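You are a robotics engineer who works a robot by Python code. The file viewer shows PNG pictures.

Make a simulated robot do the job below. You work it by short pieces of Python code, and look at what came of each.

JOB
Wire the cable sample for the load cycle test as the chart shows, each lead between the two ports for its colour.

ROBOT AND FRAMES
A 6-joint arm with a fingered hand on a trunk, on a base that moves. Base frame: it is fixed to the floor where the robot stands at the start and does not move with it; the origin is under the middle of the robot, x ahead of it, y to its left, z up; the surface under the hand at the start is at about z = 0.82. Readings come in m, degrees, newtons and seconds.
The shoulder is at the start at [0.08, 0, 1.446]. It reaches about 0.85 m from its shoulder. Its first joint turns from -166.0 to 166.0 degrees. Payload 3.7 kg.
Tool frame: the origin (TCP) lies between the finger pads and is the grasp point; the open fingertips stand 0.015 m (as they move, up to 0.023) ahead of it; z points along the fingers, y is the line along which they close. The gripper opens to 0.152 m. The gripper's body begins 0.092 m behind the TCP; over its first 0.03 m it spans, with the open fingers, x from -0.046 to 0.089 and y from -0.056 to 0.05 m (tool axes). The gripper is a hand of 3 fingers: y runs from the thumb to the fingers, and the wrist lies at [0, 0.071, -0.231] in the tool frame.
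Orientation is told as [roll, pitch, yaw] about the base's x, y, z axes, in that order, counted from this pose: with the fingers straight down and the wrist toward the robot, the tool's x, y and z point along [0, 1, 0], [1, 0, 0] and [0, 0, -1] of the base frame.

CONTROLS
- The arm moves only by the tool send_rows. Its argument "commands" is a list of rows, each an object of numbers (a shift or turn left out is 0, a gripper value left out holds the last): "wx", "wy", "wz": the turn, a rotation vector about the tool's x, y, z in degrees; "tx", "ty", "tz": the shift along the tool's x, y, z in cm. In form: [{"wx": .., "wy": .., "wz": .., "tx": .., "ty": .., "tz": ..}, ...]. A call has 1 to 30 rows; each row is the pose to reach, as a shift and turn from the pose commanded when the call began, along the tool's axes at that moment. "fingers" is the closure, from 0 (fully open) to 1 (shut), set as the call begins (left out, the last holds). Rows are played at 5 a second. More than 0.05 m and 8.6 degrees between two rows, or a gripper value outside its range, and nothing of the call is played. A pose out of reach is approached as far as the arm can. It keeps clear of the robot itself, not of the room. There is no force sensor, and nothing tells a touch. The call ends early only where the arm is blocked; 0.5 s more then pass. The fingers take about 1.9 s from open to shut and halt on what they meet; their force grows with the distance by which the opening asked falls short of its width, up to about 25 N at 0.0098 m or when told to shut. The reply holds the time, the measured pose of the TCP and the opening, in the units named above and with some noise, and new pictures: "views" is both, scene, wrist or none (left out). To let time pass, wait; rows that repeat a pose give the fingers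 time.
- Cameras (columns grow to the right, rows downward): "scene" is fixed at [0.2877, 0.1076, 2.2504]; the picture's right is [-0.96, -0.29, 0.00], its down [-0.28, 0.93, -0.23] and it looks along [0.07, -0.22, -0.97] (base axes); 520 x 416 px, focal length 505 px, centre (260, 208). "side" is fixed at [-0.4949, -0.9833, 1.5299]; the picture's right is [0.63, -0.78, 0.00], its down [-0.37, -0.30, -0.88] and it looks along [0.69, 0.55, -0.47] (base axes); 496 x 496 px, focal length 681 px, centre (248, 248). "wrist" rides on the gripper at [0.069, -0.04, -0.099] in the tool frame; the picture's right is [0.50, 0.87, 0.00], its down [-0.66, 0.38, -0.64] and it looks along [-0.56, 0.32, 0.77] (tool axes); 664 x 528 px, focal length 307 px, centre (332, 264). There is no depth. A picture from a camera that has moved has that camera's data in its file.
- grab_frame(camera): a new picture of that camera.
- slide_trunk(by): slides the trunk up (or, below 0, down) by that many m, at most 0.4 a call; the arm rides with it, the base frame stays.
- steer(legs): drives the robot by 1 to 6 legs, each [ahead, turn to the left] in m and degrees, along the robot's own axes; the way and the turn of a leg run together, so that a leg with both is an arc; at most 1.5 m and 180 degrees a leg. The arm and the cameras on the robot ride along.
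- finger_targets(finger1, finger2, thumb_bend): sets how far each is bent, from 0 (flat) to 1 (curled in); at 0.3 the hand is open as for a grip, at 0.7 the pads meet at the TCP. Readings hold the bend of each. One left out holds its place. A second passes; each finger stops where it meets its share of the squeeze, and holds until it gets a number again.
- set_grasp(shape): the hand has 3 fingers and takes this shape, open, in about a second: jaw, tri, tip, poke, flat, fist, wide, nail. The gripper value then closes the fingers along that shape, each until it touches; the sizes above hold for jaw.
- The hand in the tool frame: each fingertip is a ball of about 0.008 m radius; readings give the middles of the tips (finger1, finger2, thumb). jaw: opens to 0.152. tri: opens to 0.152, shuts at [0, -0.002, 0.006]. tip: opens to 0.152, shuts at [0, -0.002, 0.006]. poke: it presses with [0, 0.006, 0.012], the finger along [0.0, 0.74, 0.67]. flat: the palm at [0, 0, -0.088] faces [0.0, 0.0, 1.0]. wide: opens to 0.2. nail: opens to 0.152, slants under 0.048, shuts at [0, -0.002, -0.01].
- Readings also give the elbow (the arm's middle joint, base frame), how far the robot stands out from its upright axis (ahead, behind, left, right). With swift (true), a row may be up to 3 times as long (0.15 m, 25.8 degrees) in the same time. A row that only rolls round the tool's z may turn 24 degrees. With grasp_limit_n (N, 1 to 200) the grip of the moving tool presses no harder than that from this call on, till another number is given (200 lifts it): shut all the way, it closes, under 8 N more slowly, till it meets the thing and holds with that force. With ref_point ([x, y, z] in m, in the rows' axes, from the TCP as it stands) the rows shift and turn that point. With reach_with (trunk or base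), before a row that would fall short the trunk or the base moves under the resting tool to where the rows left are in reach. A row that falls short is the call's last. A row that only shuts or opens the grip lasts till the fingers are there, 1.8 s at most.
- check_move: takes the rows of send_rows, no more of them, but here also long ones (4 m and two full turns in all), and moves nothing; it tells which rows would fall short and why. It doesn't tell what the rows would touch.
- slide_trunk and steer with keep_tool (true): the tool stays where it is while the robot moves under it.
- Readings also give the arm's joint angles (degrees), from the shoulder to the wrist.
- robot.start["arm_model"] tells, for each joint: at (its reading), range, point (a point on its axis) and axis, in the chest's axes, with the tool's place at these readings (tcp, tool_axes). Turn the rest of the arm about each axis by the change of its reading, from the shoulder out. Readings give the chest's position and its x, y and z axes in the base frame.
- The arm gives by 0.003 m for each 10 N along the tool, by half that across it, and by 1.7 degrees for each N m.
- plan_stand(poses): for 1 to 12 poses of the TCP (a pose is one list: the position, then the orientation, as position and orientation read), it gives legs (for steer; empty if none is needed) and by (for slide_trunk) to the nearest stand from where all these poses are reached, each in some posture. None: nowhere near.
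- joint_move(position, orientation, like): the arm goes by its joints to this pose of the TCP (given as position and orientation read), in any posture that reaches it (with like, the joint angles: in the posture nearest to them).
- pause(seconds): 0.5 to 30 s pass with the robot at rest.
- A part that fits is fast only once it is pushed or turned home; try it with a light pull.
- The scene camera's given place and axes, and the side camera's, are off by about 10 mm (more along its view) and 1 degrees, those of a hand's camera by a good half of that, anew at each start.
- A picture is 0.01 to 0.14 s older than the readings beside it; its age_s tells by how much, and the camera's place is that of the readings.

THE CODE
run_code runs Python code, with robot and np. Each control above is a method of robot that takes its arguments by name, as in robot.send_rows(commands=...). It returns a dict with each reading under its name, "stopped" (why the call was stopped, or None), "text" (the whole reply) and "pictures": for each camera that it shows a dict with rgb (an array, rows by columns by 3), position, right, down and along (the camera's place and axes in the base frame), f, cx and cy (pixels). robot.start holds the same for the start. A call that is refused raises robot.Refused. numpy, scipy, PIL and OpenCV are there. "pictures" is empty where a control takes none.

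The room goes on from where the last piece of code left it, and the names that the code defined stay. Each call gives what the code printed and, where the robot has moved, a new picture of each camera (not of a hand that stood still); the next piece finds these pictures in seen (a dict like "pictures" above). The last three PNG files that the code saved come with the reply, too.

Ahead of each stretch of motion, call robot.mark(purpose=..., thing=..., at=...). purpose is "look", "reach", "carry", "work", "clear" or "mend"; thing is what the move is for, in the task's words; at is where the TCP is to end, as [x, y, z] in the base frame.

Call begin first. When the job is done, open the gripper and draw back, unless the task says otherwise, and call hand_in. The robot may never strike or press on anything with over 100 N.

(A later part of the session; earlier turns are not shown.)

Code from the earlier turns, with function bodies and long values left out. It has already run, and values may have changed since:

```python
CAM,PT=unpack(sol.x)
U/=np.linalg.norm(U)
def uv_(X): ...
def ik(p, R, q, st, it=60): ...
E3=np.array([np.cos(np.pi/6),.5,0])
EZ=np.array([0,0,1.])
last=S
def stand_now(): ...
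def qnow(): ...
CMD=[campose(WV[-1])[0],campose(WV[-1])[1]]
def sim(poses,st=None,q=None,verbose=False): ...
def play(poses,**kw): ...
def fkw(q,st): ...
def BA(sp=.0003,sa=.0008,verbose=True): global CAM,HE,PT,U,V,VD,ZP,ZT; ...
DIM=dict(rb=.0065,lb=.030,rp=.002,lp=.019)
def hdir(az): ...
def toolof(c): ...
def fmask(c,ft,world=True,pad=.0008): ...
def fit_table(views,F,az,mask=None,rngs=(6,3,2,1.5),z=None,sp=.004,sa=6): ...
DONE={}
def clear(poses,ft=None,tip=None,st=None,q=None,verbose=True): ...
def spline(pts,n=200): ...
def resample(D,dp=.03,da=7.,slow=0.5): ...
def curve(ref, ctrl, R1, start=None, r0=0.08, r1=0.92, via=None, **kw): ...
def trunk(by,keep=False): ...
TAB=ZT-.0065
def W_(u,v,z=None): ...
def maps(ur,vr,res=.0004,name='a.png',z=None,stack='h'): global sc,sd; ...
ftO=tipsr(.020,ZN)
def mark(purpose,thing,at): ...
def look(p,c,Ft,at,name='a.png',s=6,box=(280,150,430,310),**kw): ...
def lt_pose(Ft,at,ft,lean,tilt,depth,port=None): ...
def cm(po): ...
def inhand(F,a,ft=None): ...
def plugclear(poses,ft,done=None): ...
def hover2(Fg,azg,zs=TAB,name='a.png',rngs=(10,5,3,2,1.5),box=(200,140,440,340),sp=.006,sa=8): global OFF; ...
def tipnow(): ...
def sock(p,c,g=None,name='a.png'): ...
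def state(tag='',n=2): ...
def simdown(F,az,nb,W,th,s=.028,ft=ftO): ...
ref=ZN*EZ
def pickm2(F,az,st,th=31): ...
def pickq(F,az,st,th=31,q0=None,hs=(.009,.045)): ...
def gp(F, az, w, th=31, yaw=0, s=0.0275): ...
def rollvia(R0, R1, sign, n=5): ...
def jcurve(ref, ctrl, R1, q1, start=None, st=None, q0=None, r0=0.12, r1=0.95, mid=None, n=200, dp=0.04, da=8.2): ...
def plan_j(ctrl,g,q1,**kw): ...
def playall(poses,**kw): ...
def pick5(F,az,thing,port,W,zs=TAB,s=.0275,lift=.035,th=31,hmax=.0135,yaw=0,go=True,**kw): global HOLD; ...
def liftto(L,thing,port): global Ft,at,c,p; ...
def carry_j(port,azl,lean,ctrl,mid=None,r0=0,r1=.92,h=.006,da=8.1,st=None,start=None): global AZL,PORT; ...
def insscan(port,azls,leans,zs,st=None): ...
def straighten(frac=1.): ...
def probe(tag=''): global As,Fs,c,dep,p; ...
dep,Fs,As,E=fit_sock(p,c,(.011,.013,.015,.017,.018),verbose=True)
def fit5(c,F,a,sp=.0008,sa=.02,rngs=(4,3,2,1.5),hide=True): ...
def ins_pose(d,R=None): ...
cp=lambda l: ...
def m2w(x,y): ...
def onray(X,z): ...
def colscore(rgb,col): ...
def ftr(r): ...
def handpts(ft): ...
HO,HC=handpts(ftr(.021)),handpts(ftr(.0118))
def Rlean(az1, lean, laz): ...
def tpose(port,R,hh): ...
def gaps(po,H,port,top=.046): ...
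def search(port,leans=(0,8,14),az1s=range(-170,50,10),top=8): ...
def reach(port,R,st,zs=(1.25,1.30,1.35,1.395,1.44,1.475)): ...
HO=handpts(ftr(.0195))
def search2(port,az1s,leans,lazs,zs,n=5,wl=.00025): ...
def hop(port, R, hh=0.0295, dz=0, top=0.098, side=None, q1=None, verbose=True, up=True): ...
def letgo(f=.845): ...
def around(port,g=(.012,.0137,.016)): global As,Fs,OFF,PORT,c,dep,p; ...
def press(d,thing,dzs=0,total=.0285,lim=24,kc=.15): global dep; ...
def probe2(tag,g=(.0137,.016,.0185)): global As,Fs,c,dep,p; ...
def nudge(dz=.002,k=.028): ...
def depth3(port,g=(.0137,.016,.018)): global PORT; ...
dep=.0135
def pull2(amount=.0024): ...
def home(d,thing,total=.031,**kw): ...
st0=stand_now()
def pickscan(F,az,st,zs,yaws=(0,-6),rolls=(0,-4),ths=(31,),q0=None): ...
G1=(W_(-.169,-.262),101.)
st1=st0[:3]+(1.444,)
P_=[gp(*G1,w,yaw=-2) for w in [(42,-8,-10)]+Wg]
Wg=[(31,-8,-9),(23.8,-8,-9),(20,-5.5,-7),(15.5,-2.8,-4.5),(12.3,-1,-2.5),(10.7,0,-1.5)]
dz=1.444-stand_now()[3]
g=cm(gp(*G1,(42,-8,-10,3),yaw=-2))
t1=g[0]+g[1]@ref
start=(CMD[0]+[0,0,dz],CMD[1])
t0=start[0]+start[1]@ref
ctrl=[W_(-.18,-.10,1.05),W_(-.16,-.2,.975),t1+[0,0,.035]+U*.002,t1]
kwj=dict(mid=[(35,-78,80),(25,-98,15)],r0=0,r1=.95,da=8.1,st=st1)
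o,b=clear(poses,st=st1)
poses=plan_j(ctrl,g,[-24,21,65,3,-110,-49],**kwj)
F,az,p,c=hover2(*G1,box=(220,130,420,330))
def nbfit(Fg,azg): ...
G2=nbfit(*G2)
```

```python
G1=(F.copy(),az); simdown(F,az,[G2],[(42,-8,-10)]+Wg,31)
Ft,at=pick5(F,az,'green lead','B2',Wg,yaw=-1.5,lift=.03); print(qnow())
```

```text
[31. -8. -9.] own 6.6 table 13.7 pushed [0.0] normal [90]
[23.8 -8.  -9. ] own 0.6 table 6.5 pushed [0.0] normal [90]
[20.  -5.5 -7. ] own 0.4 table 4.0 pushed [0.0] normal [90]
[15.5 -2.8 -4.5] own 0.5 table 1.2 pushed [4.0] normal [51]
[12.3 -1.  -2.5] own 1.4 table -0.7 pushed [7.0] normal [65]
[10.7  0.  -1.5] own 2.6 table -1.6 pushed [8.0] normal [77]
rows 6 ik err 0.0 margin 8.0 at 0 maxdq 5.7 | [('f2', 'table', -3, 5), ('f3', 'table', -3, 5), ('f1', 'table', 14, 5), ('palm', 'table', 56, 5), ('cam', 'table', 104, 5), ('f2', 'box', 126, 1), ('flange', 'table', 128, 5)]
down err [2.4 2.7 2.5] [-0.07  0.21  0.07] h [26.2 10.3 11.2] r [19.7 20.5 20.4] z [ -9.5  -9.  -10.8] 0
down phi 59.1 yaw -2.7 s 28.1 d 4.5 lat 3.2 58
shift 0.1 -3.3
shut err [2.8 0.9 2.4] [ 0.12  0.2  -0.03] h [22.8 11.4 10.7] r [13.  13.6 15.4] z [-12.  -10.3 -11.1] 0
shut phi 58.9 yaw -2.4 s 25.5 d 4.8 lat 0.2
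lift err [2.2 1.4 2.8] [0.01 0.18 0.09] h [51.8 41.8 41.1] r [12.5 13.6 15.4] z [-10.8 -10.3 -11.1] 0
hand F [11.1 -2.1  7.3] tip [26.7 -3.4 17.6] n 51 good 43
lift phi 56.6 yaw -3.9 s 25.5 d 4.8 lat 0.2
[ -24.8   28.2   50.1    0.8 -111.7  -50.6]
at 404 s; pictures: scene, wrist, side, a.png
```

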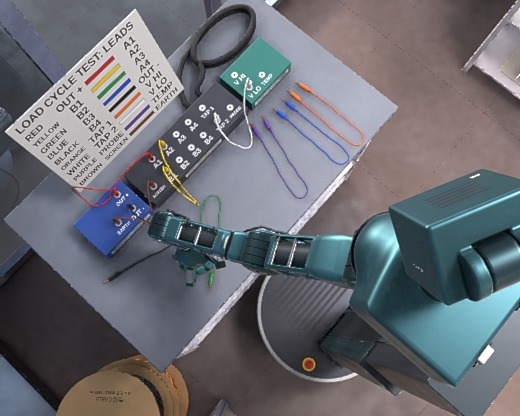

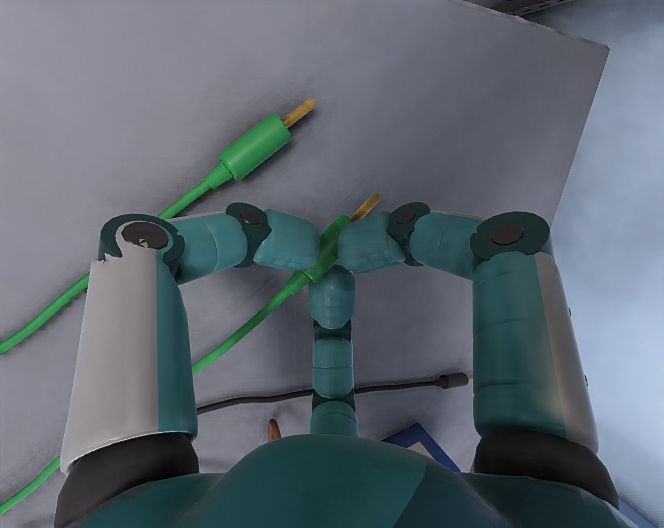

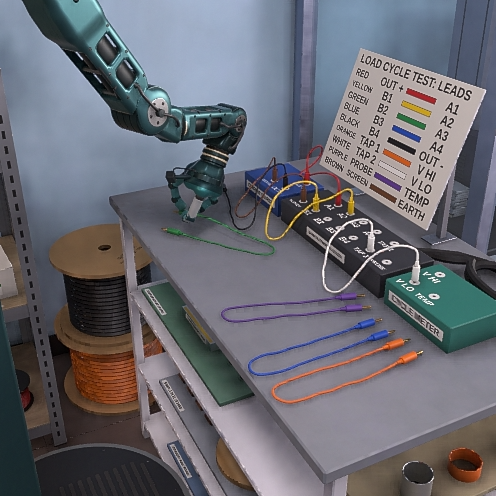

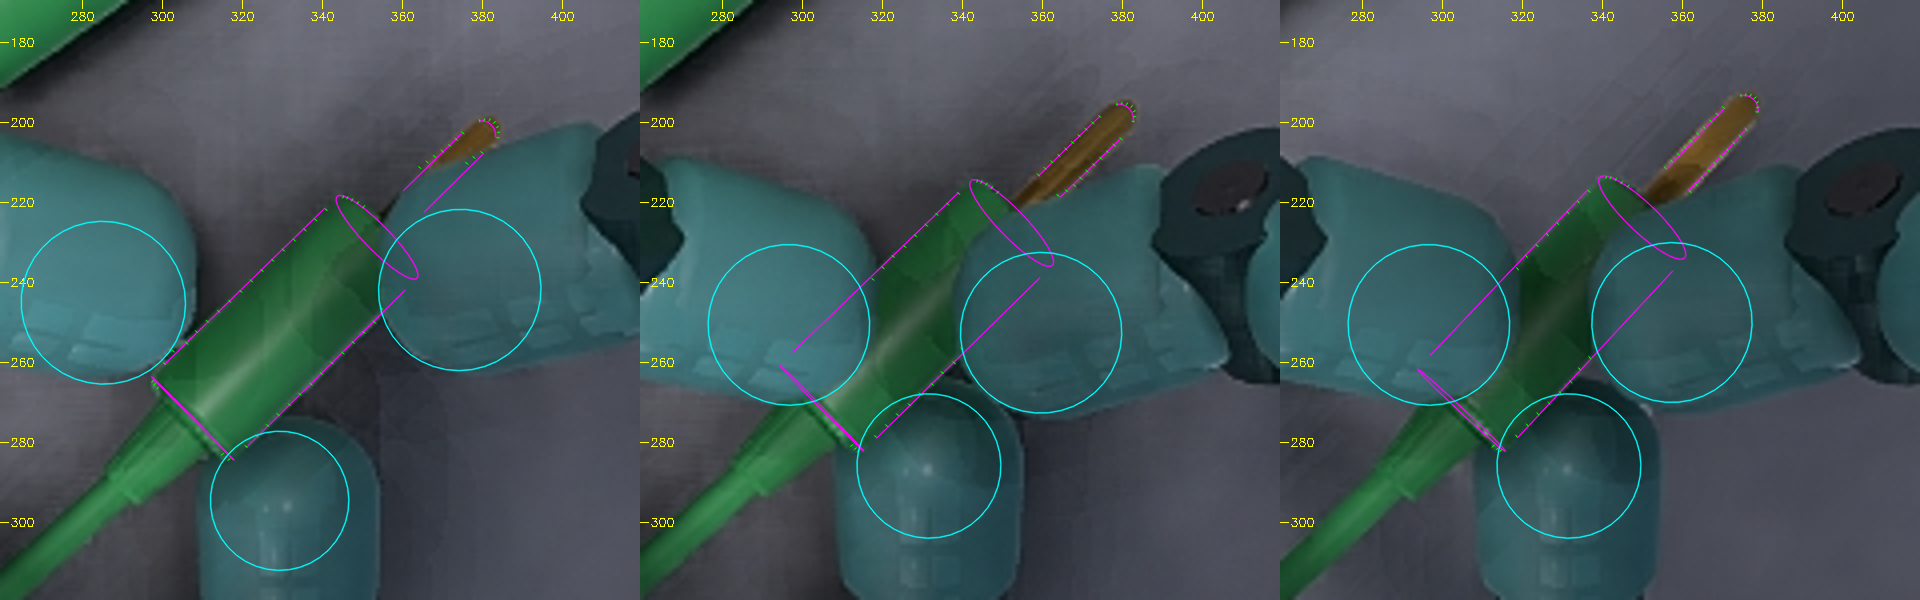

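```python
insscan('B2',(-120,-126,-132,-138,-144,-150),(44,40),(1.4447,1.41,1.38))
PORT='B2'
def tripscan(port,az1s,leans,lazs,zs,n=6,cords=True):
    out=[]; st=stand_now()
    for az1 in az1s:
        for lean in leans:
            for laz in ([0] if lean==0 else lazs):
                R=Rlean(az1,lean,laz); G=[gaps(tpose(port,R,h_),HO,port) for h_ in (.038,.023,.05,.07)]+[gaps(tpose(port,R,.021),HC,port)]
                dp=min(G,key=lambda x:x[0]); dc=min(G,key=lambda x:x[2]); dch=min(x[4] for x in G)
                out.append((min(dp[0],.007)+(min(dc[2],.003)*.4 if cords else 0)+min(dch-.014,0)*2-lean*.0003,az1,lean,laz,round(dp[0]*1000),dp[1],round(dc[2]*1000),dc[3],round(dch*1000)))
    out.sort(key=lambda x:-x[0]); print(port,zs); k=0
    for x in out[:150]:
        m=reach(port,Rlean(*x[1:4]),st,zs)
        if max(m)>2:
            print('  ',round(x[0]*1000,1),x[1:],m); k+=1
            if k>=n: break
tripscan('B2',range(-145,-95,5),(0,5,10),range(150,300,30),(1.38,1.41,1.4447),n=12)
```

```text
1.445 44 -120: XX j3 -7 j6 108 pl 7 f3 ch 65 | -126: XX j3 -17 j6 105 pl 10 f3 ch 77 | -132: ok j3 23 j6 150 pl 12 f3 ch 87 | -138: ok j3 39 j6 161 pl 13 f3 ch 89 | -144: ok j3 48 j6 172 pl 14 cam ch 92 | -150: ok j3 54 j6 185 pl 13 cam ch 95
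1.445 40 -120: XX j3 -7 j6 108 pl 7 f3 ch 67 | -126: XX j3 -17 j6 118 pl 10 f3 ch 79 | -132: ok j3 34 j6 150 pl 10 f3 ch 87 | -138: ok j3 44 j6 161 pl 11 f3 ch 89 | -144: ok j3 51 j6 172 pl 12 f3 ch 92 | -150: ok j3 57 j6 185 pl 12 f2 ch 95
1.41 44 -120: XX j3 16 j6 141 pl 7 f3 ch 65 | -126: ok j3 34 j6 150 pl 10 f3 ch 77 | -132: ok j3 46 j6 158 pl 12 f3 ch 87 | -138: ok j3 54 j6 168 pl 13 f3 ch 89 | -144: ok j3 61 j6 178 pl 14 cam ch 92 | -150: ok j3 66 j6 188 pl 13 cam ch 95
1.41 40 -120: ok j3 25 j6 141 pl 7 f3 ch 67 | -126: ok j3 41 j6 150 pl 10 f3 ch 79 | -132: ok j3 50 j6 158 pl 10 f3 ch 87 | -138: ok j3 57 j6 168 pl 11 f3 ch 89 | -144: ok j3 63 j6 178 pl 12 f3 ch 92 | -150: ok j3 67 j6 188 pl 12 f2 ch 95
1.38 44 -120: ok j3 36 j6 148 pl 7 f3 ch 65 | -126: ok j3 48 j6 155 pl 10 f3 ch 77 | -132: ok j3 56 j6 163 pl 12 f3 ch 87 | -138: ok j3 63 j6 172 pl 13 f3 ch 89 | -144: ok j3 69 j6 181 pl 14 cam ch 92 | -150: ok j3 74 j6 191 pl 13 cam ch 95
1.38 40 -120: ok j3 43 j6 148 pl 7 f3 ch 67 | -126: ok j3 52 j6 155 pl 10 f3 ch 79 | -132: ok j3 60 j6 163 pl 10 f3 ch 87 | -138: ok j3 66 j6 172 pl 11 f3 ch 89 | -144: ok j3 71 j6 181 pl 12 f3 ch 92 | -150: ok j3 75 j6 191 pl 12 f2 ch 95
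B2 (1.38, 1.41, 1.4447)
   4.5 (-115, 0, 0, 8, 'A1', -6, 'A2', 67) [22, 24, 14]
   4.1 (-120, 0, 0, 10, 'A2', -7, 'A2', 71) [17, 19, 17]
   3.8 (-110, 0, 0, 6, 'A1', -5, 'A2', 64) [28, 28, 11]
   3.6 (-100, 0, 0, 5, 'A1', -4, 'A2', 58) [33, 23, -99]
   3.1 (-100, 5, 150, 10, 'A1', -6, 'A2', 70) [38, 32, 18]
   3.1 (-105, 0, 0, 5, 'A1', -4, 'A2', 61) [33, 25, 5]
   3.0 (-100, 5, 270, 7, 'A1', -5, 'A2', 53) [27, 14, -99]
   2.9 (-100, 5, 240, 9, 'A1', -6, 'A2', 59) [31, 20, -99]
   2.9 (-110, 5, 270, 8, 'A1', -7, 'A2', 58) [28, 21, -99]
   2.9 (-105, 5, 150, 9, 'A1', -7, 'A2', 72) [34, 34, 21]
   2.8 (-100, 5, 180, 11, 'A1', -7, 'A2', 68) [38, 30, 14]
   2.8 (-100, 5, 210, 11, 'A1', -7, 'A2', 64) [36, 26, 6]
at 404 s; pictures: none, as the robot has not moved
```

```python
OFF=np.array([.0005,.0008,.002]); t0=tipnow(); print(uv_(t0),t0[2])
poses=carry_j('B2',-135,42,[W_(-.135,-.25,.872),W_(-.03,-.20,.893),W_(.058,-.13,.903),W_(.064,-.05,.903),W_(.053,-.012,.895)],mid=[(26,-101,12),(50,-72,75)],r1=.93,da=8.3)
ft=np.array(last['fingertips']); H_=handpts(ft); G=[gaps(P,H_,'B2') for P in poses]; print([(round(x[2]*1000),x[3]) for x in G[-16:]])
```

```text
[-0.1836 -0.2752] 0.8522585662797243
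rows 34 ik err 0.0 margin -16.5 at 10 maxdq 25.8 | [('tip', 'box', 2, 32), ('f3', 'plug A2', 12, 31), ('f1', 'box', 13, 32), ('f2', 'plug B1', 25, 32), ('f2', 'table', 27, 0), ('f3', 'plug B1', 29, 26), ('f3', 'table', 29, 0)]
rows 5 ik err 0.0 margin 8.4 at 4 maxdq 36.7 | [('f1', 'box', 7, 1), ('f3', 'plug A2', 13, 1), ('f3', 'box', 20, 3), ('f2', 'box', 20, 3), ('f2', 'plug B1', 22, 1), ('cam', 'plug TAP2', 33, 1), ('f3', 'plug B1', 35, 1)]
plugs (8, 'f3', 'A2', 31) (12, 'f3', 'A2', 1)
max turn 12.26
[-0.179 -0.273] 0.854 plug az 104.0 el -2.0 [ -24.   32.   41.    2. -111.  -49.]
[-0.142 -0.254] 0.867 plug az 85.0 el -4.0 [ -16.   44.   15.    7. -110.  -36.]
[-0.096 -0.231] 0.879 plug az 65.0 el -12.0 [  -7.   39.   28.   15. -124.  -16.]
[-0.049 -0.205] 0.888 plug az 44.0 el -23.0 [   0.   36.   38.   26. -131.    9.]
[-0.006 -0.178] 0.895 plug az 22.0 el -35.0 [   6.   35.   45.   37. -130.   37.]
[ 0.028 -0.149] 0.899 plug az -6.0 el -45.0 [   8.   35.   48.   43. -122.   62.]
[ 0.049 -0.12 ] 0.902 plug az -37.0 el -50.0 [   9.   37.   48.   46. -110.   83.]
[ 0.059 -0.09 ] 0.903 plug az -69.0 el -52.0 [ 10.  40.  44.  47. -94. 102.]
[ 0.061 -0.062] 0.902 plug az -97.0 el -55.0 [ 12.  42.  38.  50. -78. 118.]
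[ 0.058 -0.036] 0.899 plug az -128.0 el -61.0 [ 14.  44.  31.  55. -63. 131.]
[ 0.054 -0.015] 0.892 plug az -169.0 el -67.0 [ 16.  45.  23.  64. -48. 141.]
[ 0.051 -0.   ] 0.88 plug az -138.0 el -75.0 [ 16.  32.  41.  75. -43. 130.]
[(53, 'B1'), (47, 'B1'), (37, 'B1'), (29, 'B1'), (23, 'B1'), (21, 'B1'), (22, 'B1'), (22, 'B1'), (18, 'A2'), (14, 'A2'), (13, 'A2'), (13, 'A2'), (14, 'A2'), (9, 'A2'), (11, 'A2'), (11, 'A2')]
at 404 s; pictures: none, as the robot has not moved
```

```python
from scipy.interpolate import CubicSpline
def jcurve2(ref,ctrl,R1,q1,start=None,st=None,q0=None,r0=0,r1=.95,mid=None,n=500,dp=.04,da=8.2,w=(.02,.02,.6,.5,1.,2.)):
    st=st or stand_now(); p0,Ra=start or CMD; q0=ik(p0,Ra,qnow() if q0 is None else q0,st)[0]
    P=spline([p0+Ra@ref]+list(ctrl),n); s=np.clip((np.linspace(0,1,len(P))-r0)/(r1-r0),0,1)
    q1,e=ik(P[-1]-R1@ref,R1,np.array(q1,float),st); assert e<1e-4
    Qk=np.array([q0]+([] if mid is None else [np.r_[(q0+q1)[:2]/2,m] for m in mid])+[q1],float); Qf=CubicSpline(np.linspace(0,1,len(Qk)),Qk,bc_type='natural')
    Wi=1/np.array(w)**2; q=q0.copy(); D=[]; worst=0
    for X,t in zip(P,s):
        qr=Qf(t)
        def f(x): p_,R_=fkw(x,st); return p_+R_@ref-X
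        for it in range(3):
            r_=f(q); J=np.array([(f(q+np.eye(6)[k]*.01)-r_)/.01 for k in range(6)]).T
            b=-r_-J@(qr-q); q=q+np.clip(qr-q+Wi*(J.T@np.linalg.solve((J*Wi)@J.T,b)),-4,4)
        worst=max(worst,np.linalg.norm(f(q))); D.append(fkw(q,st))
    D[-1]=(P[-1]-R1@ref,R1)
    if worst>1e-3: print('path off by',worst)
    return resample(D,dp=dp,da=da)
jcurve1=jcurve
def jcurve(ref,ctrl,R1,q1,**kw):
    kw.pop('n',None); return jcurve2(ref,ctrl,R1,q1,**kw)
poses=carry_j('B2',-135,42,[W_(-.135,-.25,.872),W_(-.03,-.20,.893),W_(.058,-.13,.903),W_(.064,-.05,.903),W_(.053,-.012,.895)],mid=[(68,25,-103,10),(68,52,-74,72)],r1=.97,da=8.2)
G=[gaps(P,H_,'B2') for P in poses]; print([(round(x[2]*1000),x[3]) for x in G[-16:]])
```

```text
rows 33 ik err 0.0 margin -3.9 at 5 maxdq 8.2 | [('tip', 'box', 2, 32), ('f1', 'box', 13, 32), ('f3', 'plug A2', 17, 32), ('f2', 'plug B1', 25, 32), ('f3', 'table', 28, 0), ('f2', 'table', 29, 0), ('cam', 'plug TAP2', 31, 31)]
rows 5 ik err 0.0 margin 8.4 at 4 maxdq 36.7 | [('f1', 'box', 7, 1), ('f3', 'plug A2', 13, 1), ('f3', 'box', 20, 3), ('f2', 'box', 20, 3), ('f2', 'plug B1', 22, 1), ('cam', 'plug TAP2', 33, 1), ('f3', 'plug B1', 35, 1)]
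plugs (13, 'f3', 'A2', 32) (12, 'f3', 'A2', 1)
max turn 8.84
[-0.178 -0.272] 0.855 plug az 102.0 el -1.0 [ -23.   28.   50.    3. -112.  -49.]
[-0.143 -0.255] 0.866 plug az 79.0 el 6.0 [ -10.   23.   55.   16. -118.  -39.]
[-0.105 -0.235] 0.877 plug az 55.0 el 12.0 [   3.   15.   65.   30. -119.  -27.]
[-0.06  -0.211] 0.886 plug az 31.0 el 14.0 [  13.    6.   78.   41. -116.  -12.]
[-0.01 -0.18] 0.894 plug az 6.0 el 10.0 [  19.    0.   88.   47. -109.    9.]
[ 0.031 -0.146] 0.9 plug az -17.0 el 4.0 [ 19.  -1.  93.  52. -98.  32.]
[ 0.053 -0.112] 0.902 plug az -38.0 el -5.0 [ 18.   2.  91.  58. -86.  55.]
[ 0.06  -0.081] 0.902 plug az -54.0 el -19.0 [ 17.   7.  84.  65. -76.  74.]
[ 0.06  -0.053] 0.901 plug az -65.0 el -37.0 [ 18.  13.  75.  71. -67.  92.]
[ 0.057 -0.03 ] 0.898 plug az -76.0 el -57.0 [ 18.  21.  62.  76. -59. 108.]
[ 0.053 -0.011] 0.89 plug az -111.0 el -75.0 [ 17.  29.  47.  77. -49. 125.]
[(73, 'B1'), (61, 'B1'), (50, 'B1'), (42, 'B1'), (37, 'B1'), (35, 'B1'), (35, 'B1'), (36, 'B1'), (36, 'B1'), (35, 'B1'), (35, 'B1'), (29, 'A2'), (23, 'A2'), (19, 'A2'), (16, 'A2'), (11, 'A2')]
at 404 s; pictures: none, as the robot has not moved
```

```python
jcurve2.__defaults__=jcurve2.__defaults__[:-1]+((.02,.02,.35,.5,4.,2.),)
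poses=carry_j('B2',-135,42,[W_(-.135,-.252,.872),W_(-.03,-.205,.893),W_(.058,-.13,.903),W_(.064,-.05,.903),W_(.053,-.012,.895)],mid=[(80,30,-101,8),(80,56,-74,72)],r1=.97,da=7.9)
G=[gaps(P,H_,'B2') for P in poses]; print([(round(x[2]*1000),x[3]) for x in G[-16:]])
```

```text
rows 37 ik err 0.0 margin 3.8 at 1 maxdq 12.5 | [('tip', 'box', 2, 36), ('f1', 'box', 13, 36), ('f3', 'plug A2', 17, 36), ('f3', 'table', 21, 3), ('f2', 'table', 21, 2), ('f2', 'plug B1', 25, 36), ('cam', 'plug TAP2', 31, 35)]
rows 5 ik err 0.0 margin 8.4 at 4 maxdq 36.7 | [('f1', 'box', 7, 1), ('f3', 'plug A2', 13, 1), ('f3', 'box', 20, 3), ('f2', 'box', 20, 3), ('f2', 'plug B1', 22, 1), ('cam', 'plug TAP2', 33, 1), ('f3', 'plug B1', 35, 1)]
plugs (13, 'f3', 'A2', 36) (12, 'f3', 'A2', 1)
max turn 8.42
[-0.18  -0.274] 0.854 plug az 102.0 el 0.0 [ -22.   28.   48.    4. -111.  -50.]
[-0.166 -0.267] 0.859 plug az 88.0 el 8.0 [ -13.   19.   61.   15. -111.  -46.]
[-0.125 -0.248] 0.872 plug az 70.0 el 7.0 [  -5.    5.   85.   20. -109.  -34.]
[-0.077 -0.224] 0.883 plug az 47.0 el 8.0 [   3.   -2.   95.   25. -107.  -19.]
[-0.03  -0.197] 0.891 plug az 24.0 el 9.0 [  10.   -5.   99.   31. -104.   -1.]
[ 0.011 -0.167] 0.897 plug az 0.0 el 9.0 [ 13.  -5. 100.  38. -98.  18.]
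[ 0.039 -0.137] 0.901 plug az -22.0 el 5.0 [ 14.  -3.  98.  45. -90.  38.]
[ 0.055 -0.107] 0.902 plug az -40.0 el -3.0 [ 14.   1.  94.  52. -81.  57.]
[ 0.06  -0.078] 0.902 plug az -56.0 el -15.0 [ 14.   6.  88.  59. -72.  76.]
[ 0.06  -0.052] 0.901 plug az -68.0 el -31.0 [ 15.  11.  79.  65. -63.  92.]
[ 0.057 -0.031] 0.898 plug az -79.0 el -50.0 [ 15.  17.  69.  71. -55. 108.]
[ 0.054 -0.014] 0.891 plug az -97.0 el -69.0 [ 16.  23.  57.  75. -48. 122.]
[ 0.051 -0.   ] 0.88 plug az -138.0 el -75.0 [ 16.  32.  41.  75. -43. 130.]
[(54, 'B1'), (44, 'B1'), (36, 'B1'), (31, 'B1'), (29, 'B1'), (29, 'B1'), (30, 'B1'), (29, 'B1'), (29, 'B1'), (29, 'B1'), (28, 'A2'), (24, 'A2'), (21, 'A2'), (19, 'A2'), (17, 'A2'), (11, 'A2')]
at 404 s; pictures: none, as the robot has not moved
```

```python
def over(poses):
    global Ft,at,OFF,p,c
    n=len(poses); r=playall(poses) if n<=30 else (play(poses[:n-24]),play(poses[n-24:]))
    p,c=state('over',3); OFF=toolof(c)[0]-CMD[0]; Ft,at=look(p,c,Ft,at,sp=.0008,sa=.025,s=5); print(inhand(Ft,at))
mark('carry','green lead',poses[-1][0]); over(poses)
```

```text
over err [2.2 1.2 3. ] [ 0.    0.03 -0.21] h [ 94.2 106.7 105.5] r [12.2 13.6 15.1] z [-11.5 -10.3 -10.1] 5
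hand F [11.3 -2.7  7.9] tip [27.  -4.5 18. ] n 51 good 45
tip-hole mm [ 2.4 -0.4  6.5] axis [-0.182 -0.2   -0.963] [('B1', 23), ('B2', 60), ('B3', 60), ('A1', 25), ('A2', 43)] [0.1 0.1 0.2]
phi 57.5 yaw -5.4 s 25.4 d 5.4 lat 0.3
at 413 s; pictures: scene, wrist, side, a.png
```

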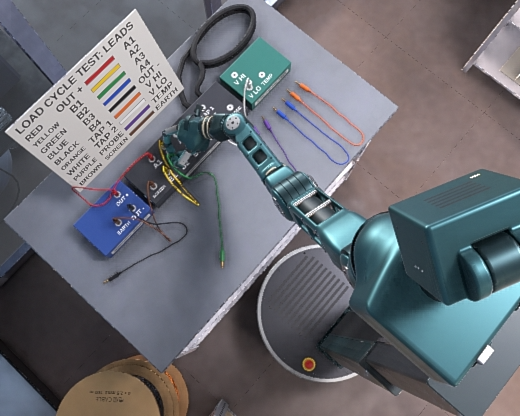

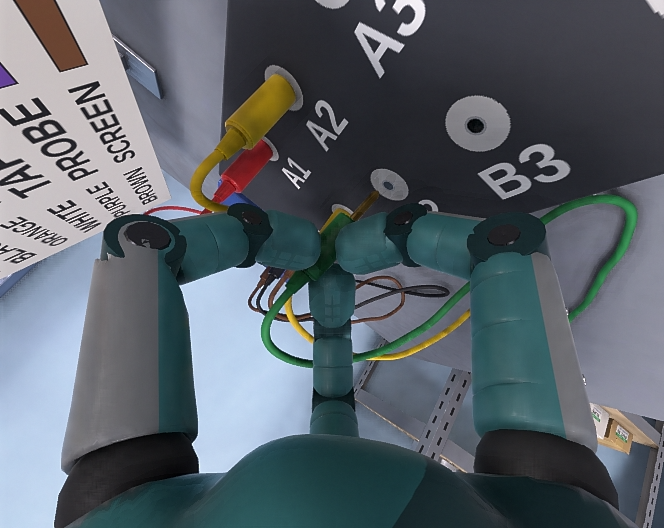

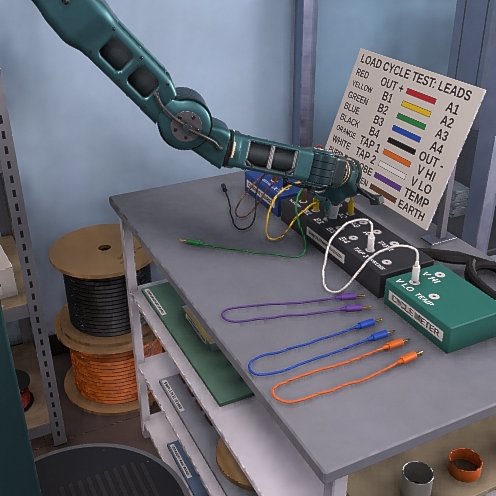

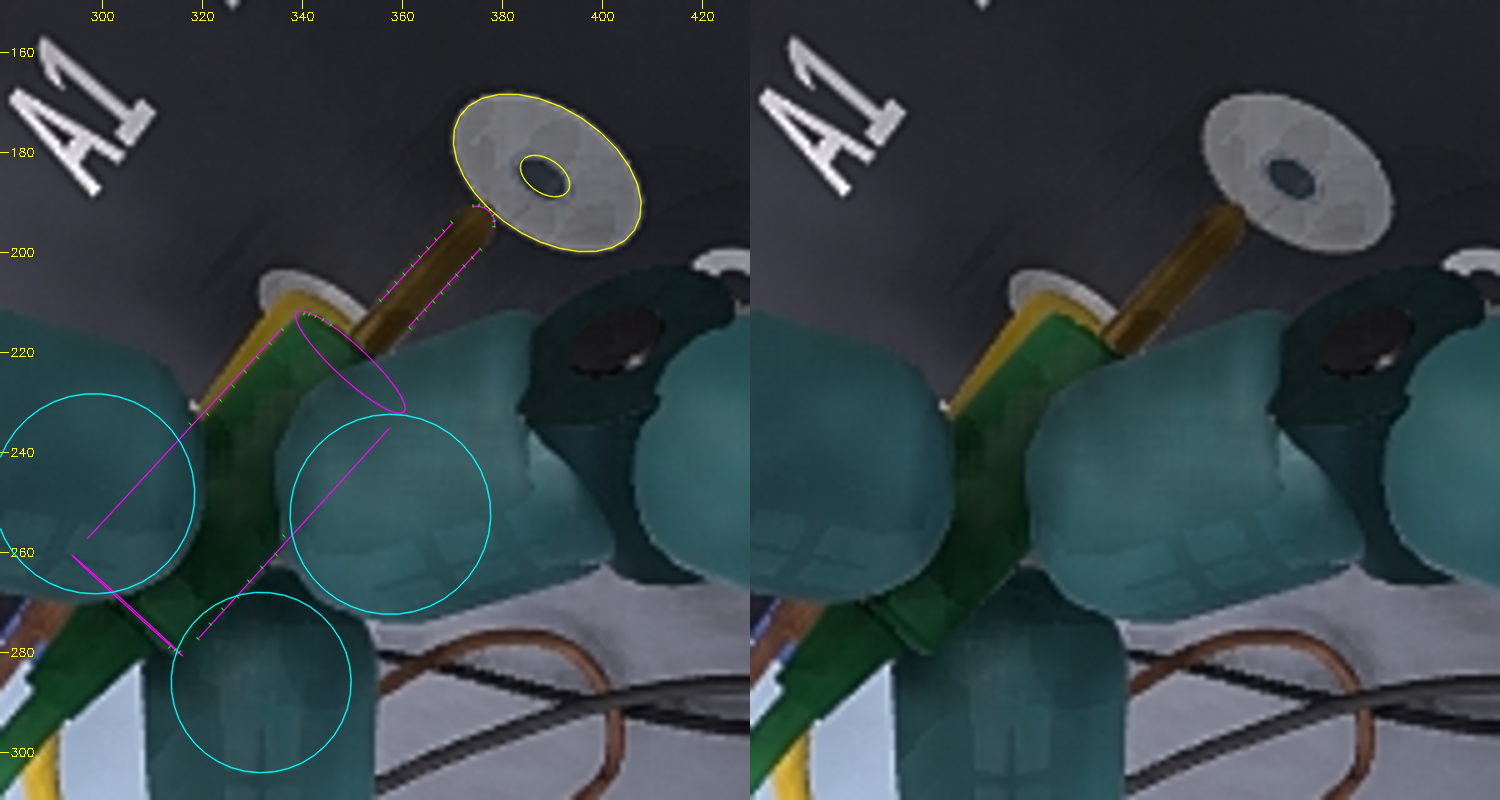

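```python
def enter2(thing,L0=44,L1=24,dend=.0125):
    global p,c,dep,Fs,As
    ft0=np.array(last['fingertips']); tl=np.degrees(np.arccos(at[2]))-L0
    T_=toolof(c); e_=T_[0]+T_[1]@(Ft+at*DIM['lp'])-PT[PORT]
    seq=([(L0,tl,-.0045)] if np.hypot(e_[0],e_[1])>.0018 else [])+[(L0,tl,-.002),(L0,tl,.0005),(L0,tl*.9,.0027),(L0-2,tl*.55,.0047),(L0-5.5,tl*.2,.006)]
    n=int(np.ceil((L0-5.5-L1-3)/5.5)); seq+=[(L,0,.0068) for L in np.linspace(L0-5.5,L1+3,n+1)[1:]]+[(L1+1.5,0,(.0068+dend)/2),(L1,0,dend)]
    poses=[cm(lt_pose(Ft,at,ft0,*s_)) for s_ in seq]; real=[(P[0]+OFF,P[1]) for P in poses]; o,b=clear(real); print(plugclear(real,ft0))
    assert o[:,7].min()>1.5 and o[:,6].max()<.1
    mark('work',thing,poses[-1][0])
    r=play(poses); p,c=state('in',2); dep,Fs,As,_=sock(p,c); print('tilt',np.degrees(As[:2]).round(1))
enter2('green lead',L0=42)
```

```text
rows 10 ik err 0.0 margin 10.1 at 9 maxdq 10.6 | [('f1', 'box', 8, 4), ('f3', 'plug A2', 13, 3), ('f3', 'box', 22, 9), ('f2', 'plug B1', 22, 2), ('f2', 'box', 24, 9), ('cam', 'plug TAP2', 29, 4), ('f3', 'plug B1', 36, 2)]
(12, 'f3', 'A2', 2)
in err [1.9 1.9 3.3] [ 0.03 -0.26  0.07] h [83.3 89.6 88.4] r [12.1 14.6 15.1] z [-12.1  -9.2 -10.1] 8
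DEPTH 6.7 front,rear [(6.5, 10), (7.0, 6)] | phi 22.2 yaw -5.9 s 21.3 d 2.9 lat 0.4
tilt [ 2.4 -0.3]
at 416 s; pictures: scene, wrist, side, a.png
```

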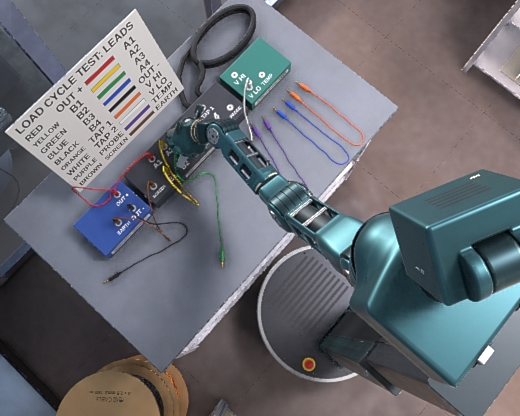

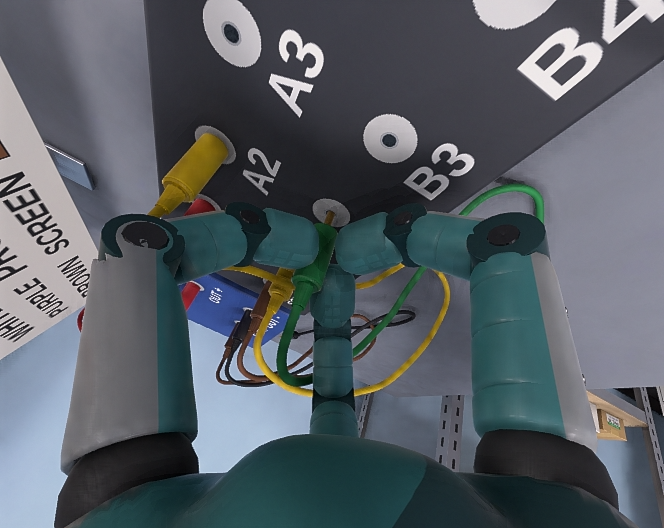

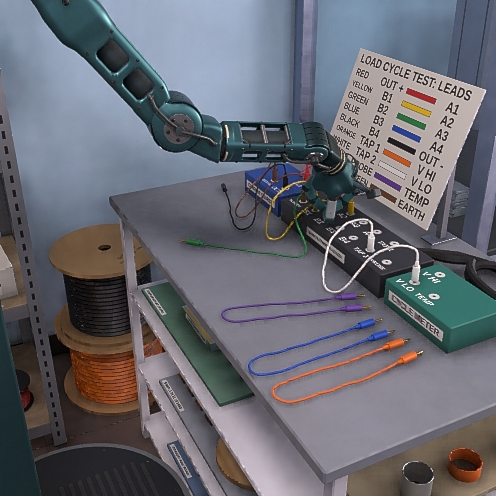

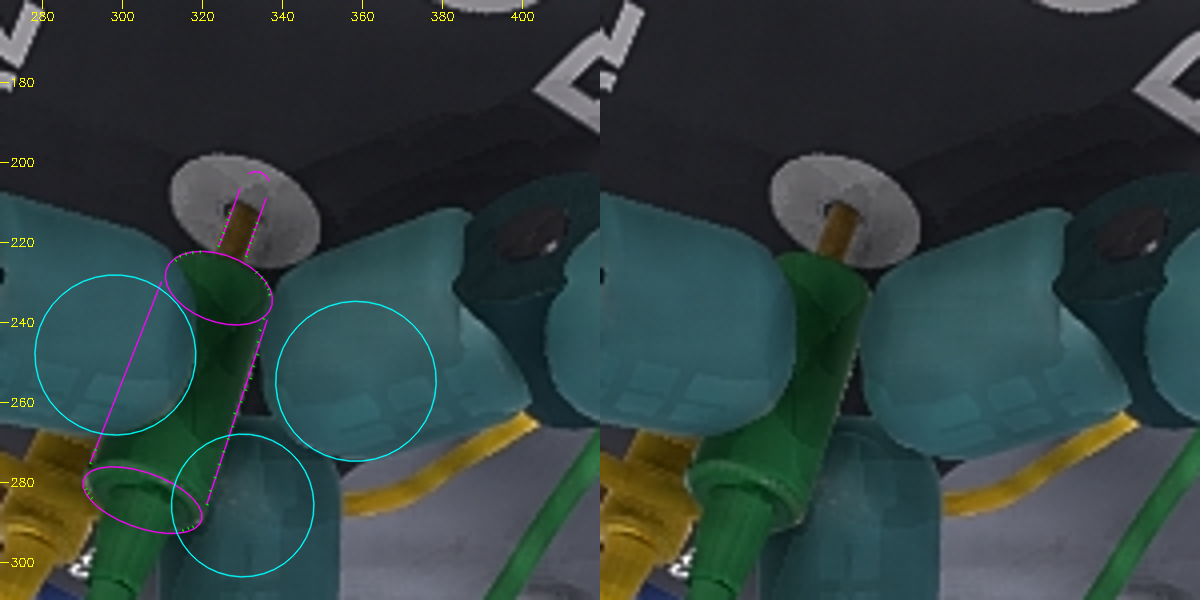

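```python
import inspect
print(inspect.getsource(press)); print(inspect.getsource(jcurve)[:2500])
p,c=state('now',3); print(last['fingertips'],last.get('opening'),CMD[0],OFF,stand_now(),qnow())
dep,Fs,As,_=sock(p,c); print(dep,As)
Rn=CMD[1]; print('az1 now',np.degrees(np.arctan2(*(Rn@E3)[1::-1])),'z',Rn@EZ)
tripscan('B2',range(-150,-95,7),(0,3,5),(-180,-135,-122,-90),(1.40,1.4447,1.47))
```

```text
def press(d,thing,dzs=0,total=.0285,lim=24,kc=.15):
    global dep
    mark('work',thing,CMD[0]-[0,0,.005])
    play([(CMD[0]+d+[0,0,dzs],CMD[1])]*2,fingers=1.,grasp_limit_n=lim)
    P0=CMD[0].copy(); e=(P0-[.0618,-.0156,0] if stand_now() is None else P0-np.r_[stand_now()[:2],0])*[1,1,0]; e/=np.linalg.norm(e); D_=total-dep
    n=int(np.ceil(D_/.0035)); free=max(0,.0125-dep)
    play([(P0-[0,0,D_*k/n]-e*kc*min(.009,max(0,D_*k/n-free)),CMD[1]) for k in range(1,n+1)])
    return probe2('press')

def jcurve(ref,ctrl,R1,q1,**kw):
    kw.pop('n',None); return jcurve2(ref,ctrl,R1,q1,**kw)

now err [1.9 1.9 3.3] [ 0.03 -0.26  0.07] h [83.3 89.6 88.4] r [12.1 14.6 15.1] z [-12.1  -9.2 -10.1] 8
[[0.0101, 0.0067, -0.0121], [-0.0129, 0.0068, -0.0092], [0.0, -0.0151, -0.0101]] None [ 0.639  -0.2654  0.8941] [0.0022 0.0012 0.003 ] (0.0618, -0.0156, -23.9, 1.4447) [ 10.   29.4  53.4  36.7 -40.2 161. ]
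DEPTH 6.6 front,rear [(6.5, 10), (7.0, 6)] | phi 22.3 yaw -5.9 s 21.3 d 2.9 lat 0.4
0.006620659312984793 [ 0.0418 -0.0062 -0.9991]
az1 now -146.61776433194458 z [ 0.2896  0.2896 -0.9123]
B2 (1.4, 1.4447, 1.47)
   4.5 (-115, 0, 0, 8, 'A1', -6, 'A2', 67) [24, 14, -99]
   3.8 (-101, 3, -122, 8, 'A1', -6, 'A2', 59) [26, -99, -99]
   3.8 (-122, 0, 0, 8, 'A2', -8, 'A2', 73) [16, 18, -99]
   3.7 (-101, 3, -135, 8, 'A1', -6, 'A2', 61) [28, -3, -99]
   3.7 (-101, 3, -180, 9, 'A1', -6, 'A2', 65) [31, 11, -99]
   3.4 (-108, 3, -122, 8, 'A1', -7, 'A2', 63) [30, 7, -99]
at 416 s; pictures: a.png
```

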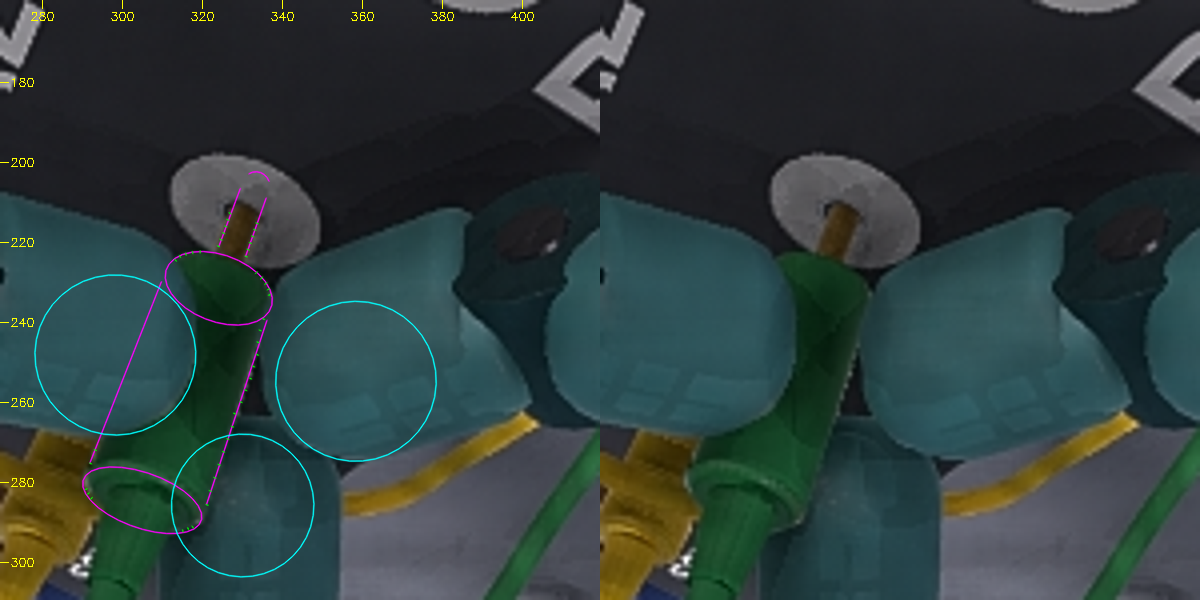

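```python
print(ref,HO[0].shape,E3)
R=Rlean(-122,3,-122); po=cm(tpose('B2',R,.037))
t0=CMD[0]+CMD[1]@ref+OFF; print('ref now',(t0-PT['B2'])*1000)
poses=[(CMD[0].copy(),CMD[1].copy())]+curve(ref,[po[0]+R@ref],R,r0=0,r1=1,dp=.02,da=7.9)
o=sim(poses); print(o.round(1))
for P in poses:
    Pr=(P[0]+OFF,P[1]); g=gaps(Pr,HO,'B2'); X=HO[0]@Pr[1].T+Pr[0]; w=X-PT['B2']; h_=np.hypot(w[:,0],w[:,1])
    own=(np.minimum(np.hypot(np.maximum(h_-.0065,0),np.maximum(w[:,2]-.047,0)),np.hypot(np.maximum(h_-.0035,0),np.maximum(w[:,2]-.061,0)))-HO[1]).min()
    print([round(x*1000,1) if not isinstance(x,(str,type(None))) else x for x in g],'own',round(own*1000,1))
```

```text
[-0.     -0.     -0.0105] (61, 3) [0.866 0.5   0.   ]
ref now [-9.6482 -6.3223 30.684 ]
[[ 10.   29.2  53.3  36.6 -39.9 161.    0.   11. ]
 [  9.2  30.1  52.7  35.1 -41.2 159.    0.   13. ]
 [  7.6  32.   51.5  32.2 -43.7 155.1   0.   16.9]
 [  5.9  33.8  50.   29.2 -45.8 151.2   0.   20.8]
 [  4.   35.6  48.3  26.1 -47.7 147.2   0.   24.8]
 [  3.1  36.4  47.4  24.6 -48.5 145.4   0.   26.6]]
[np.float64(12.7), 'A2', np.float64(16.5), 'A2', np.float64(87.2), np.float64(8.3)] own 2.6
[np.float64(10.4), 'A2', np.float64(12.3), 'A2', np.float64(85.9), np.float64(10.9)] own 2.0
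[np.float64(5.7), 'A2', np.float64(3.1), 'A2', np.float64(83.8), np.float64(16.3)] own 1.9
[np.float64(4.7), 'A2', np.float64(-5.8), 'A2', np.float64(82.3), np.float64(19.8)] own 2.8
[np.float64(8.5), 'A2', np.float64(-5.7), 'A2', np.float64(81.4), np.float64(23.4)] own 4.6
[np.float64(11.3), 'A2', np.float64(-2.5), 'A2', np.float64(78.6), np.float64(25.1)] own 5.5
at 416 s; pictures: none, as the robot has not moved
```

```python
mark('reach','green lead, plug in B2',poses[-1][0])
r=play(poses,fingers=.85,grasp_limit_n=200)
d=around('B2',g=(.004,.0055,.007,.009))
```

```text
around err [1.6 1.8 2.4] [-0.15 -0.04 -0.2 ] h [90.9 90.9 92.6] r [19.4 19.4 19.7] z [-10.3  -8.9 -10.5] 8
depth 6.8 tilt [ 0.9 -5.1] n 58 shift [0.1 2.8] s 23.7 [('OUT+', 31), ('SCREEN', 20), ('B2', 43), ('B3', 60), ('B4', 60), ('A1', 33), ('A2', 40), ('A3', 36)]
at 418 s; pictures: scene, wrist, side, a.png
```

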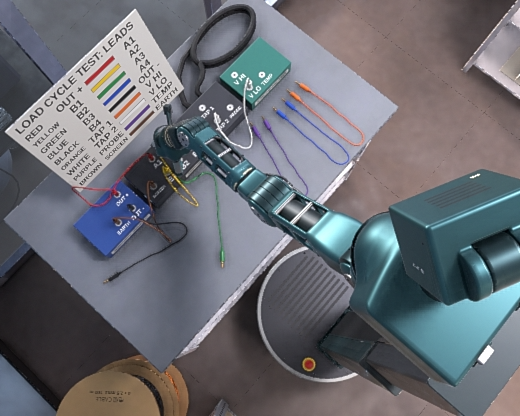

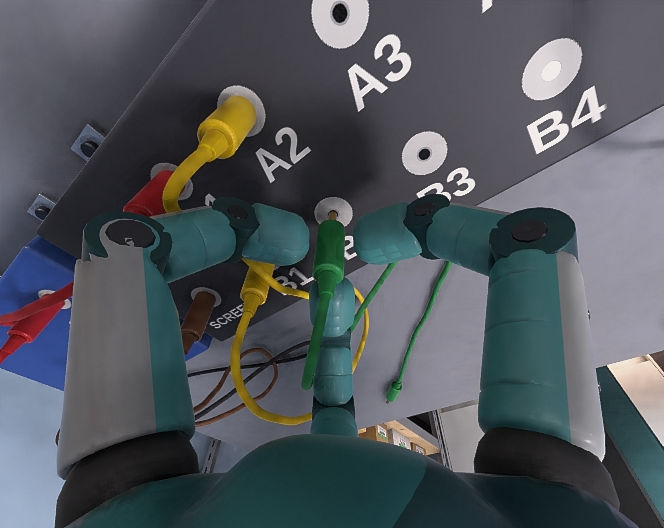

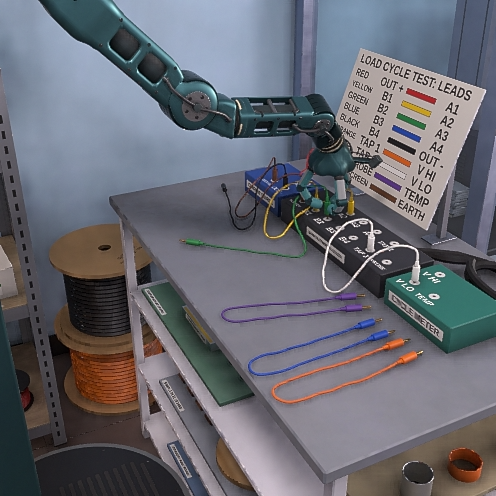

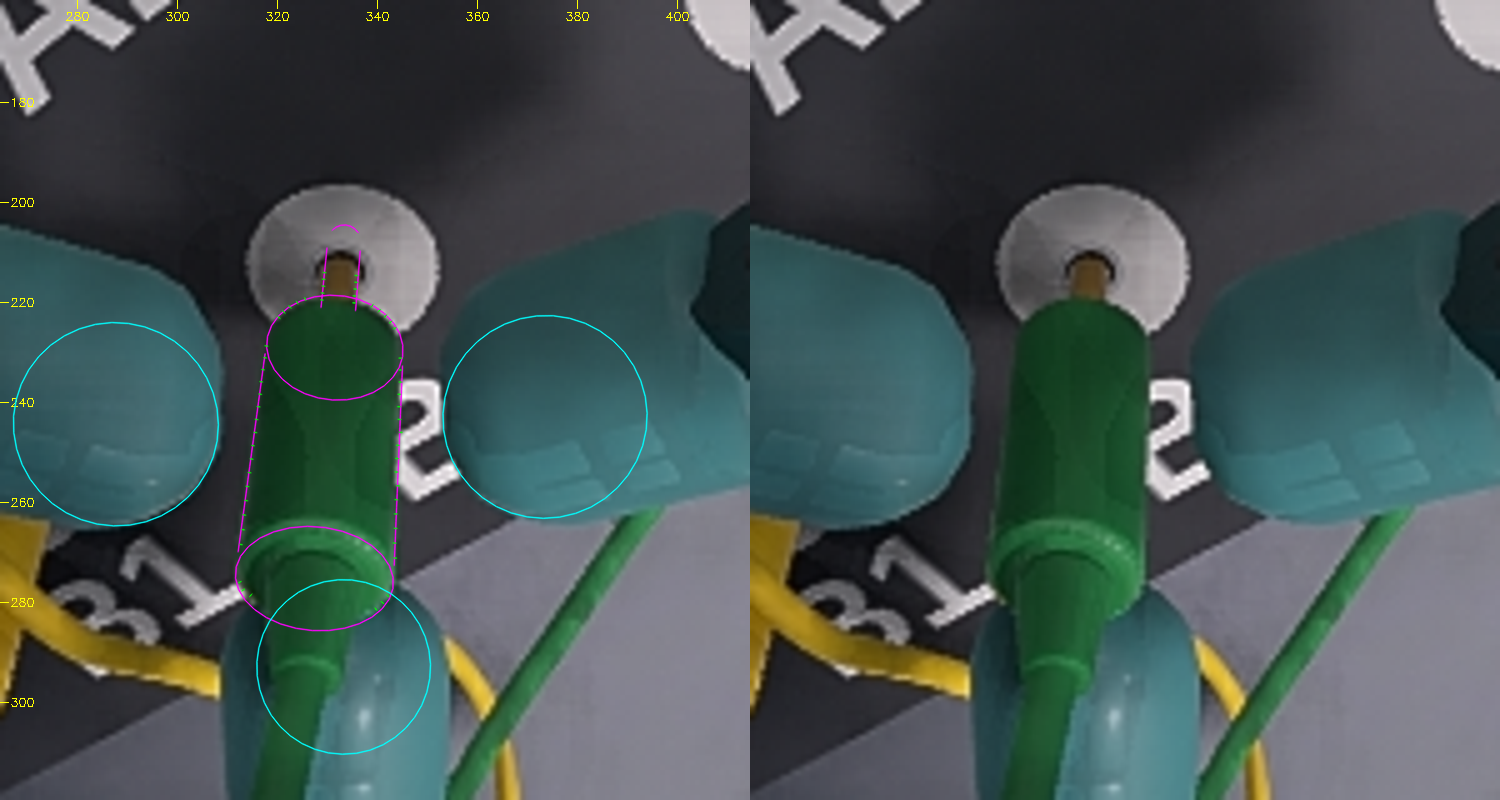

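```python
ok=home(d*.3,'green lead, plug in B2',total=.031); print(ok)
if ok: DONE['B2']='green'
```

```text
press hand z 887.3 lag [ 1.2 -1.7  9.7] depth 17.7 tilt [-1.5  0.5] s [19.9 21.2 21.9] dist [11.4 13.3 11.6] 18
hand sank 14.6
pull hand z 888.3 lag [-0.1 -0.2 -2.3] depth 17.6 tilt [-0.9  0.5] s [20.5 21.3 22. ] dist [12.  14.4 10.1] 18
hand rose 1.0
free hand z 888.0 lag [-0.7 -0.  -0.3] depth 17.8 tilt [-0.7  0.1] s [19.9 21.3 21.6] dist [20.6 22.4 19.3] 48
('B2', 17.8, [(17.6, 8), (18.0, 6)])
True
at 424 s; pictures: scene, wrist, side, a.png
```

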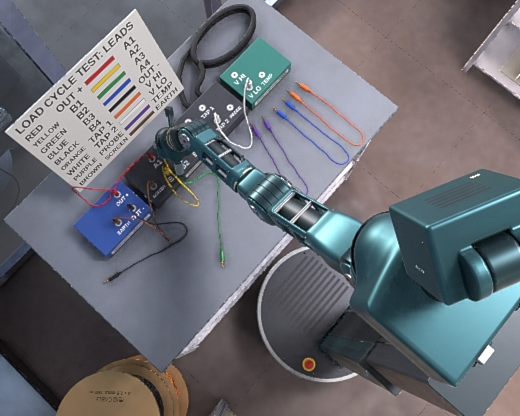

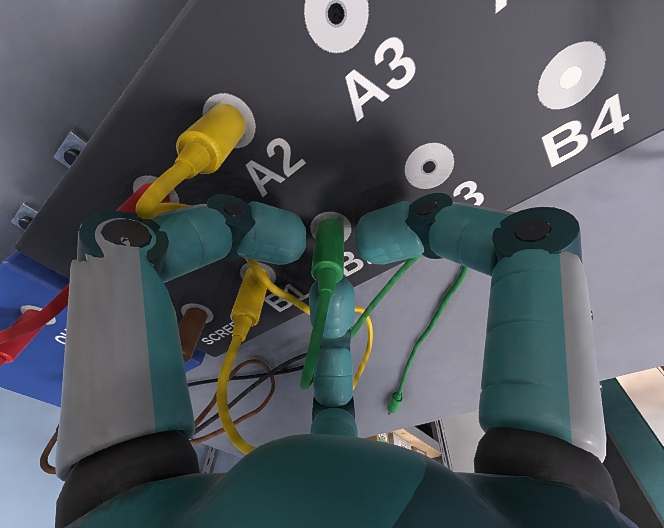

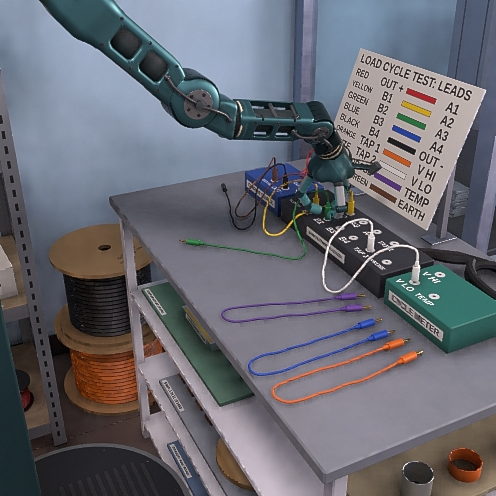

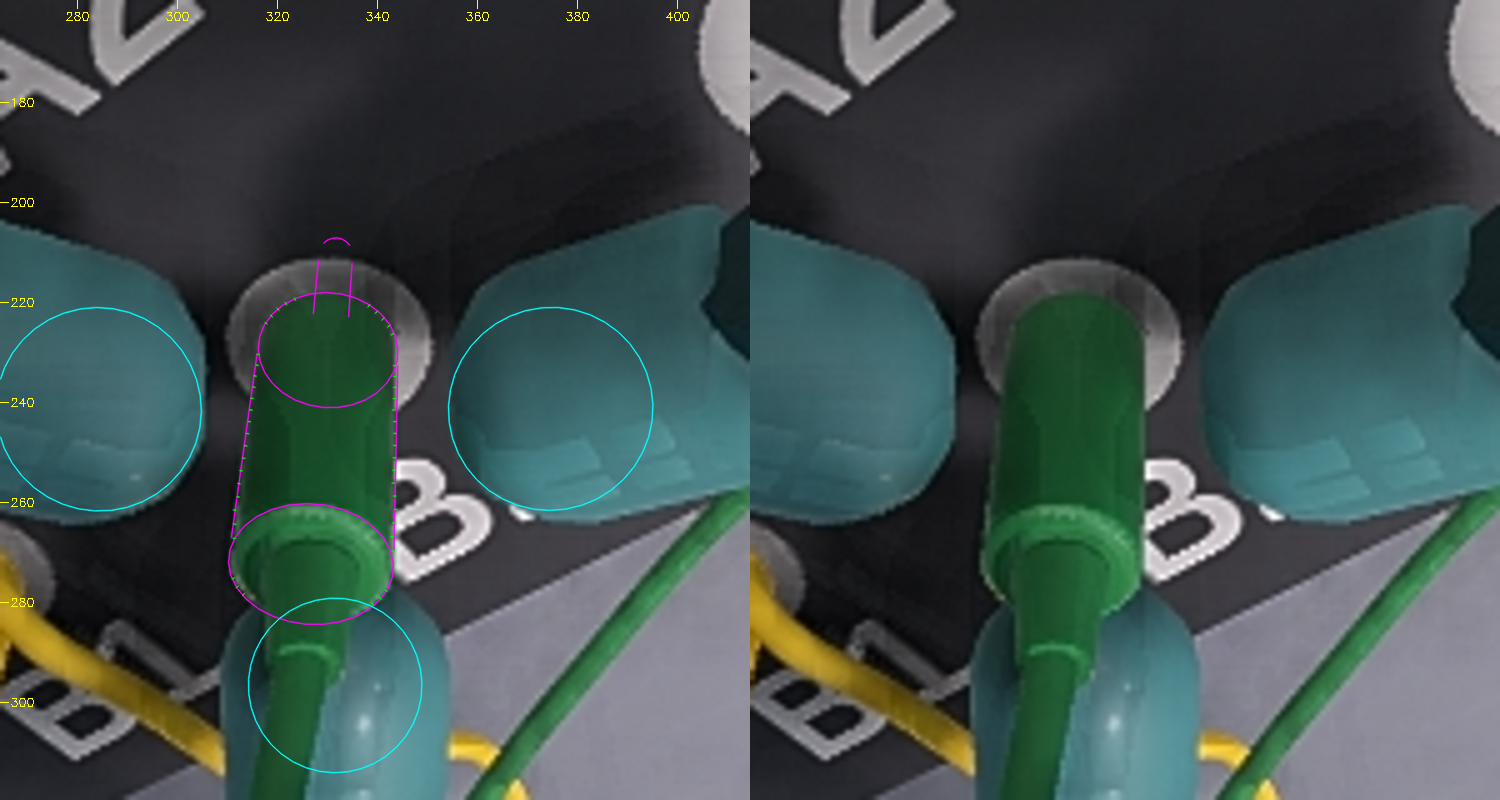

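```python
maps((-.2,.2),(-.37,-.02),res=.0006,z=ZT)
```

```text
at 424 s; pictures: a.png
```

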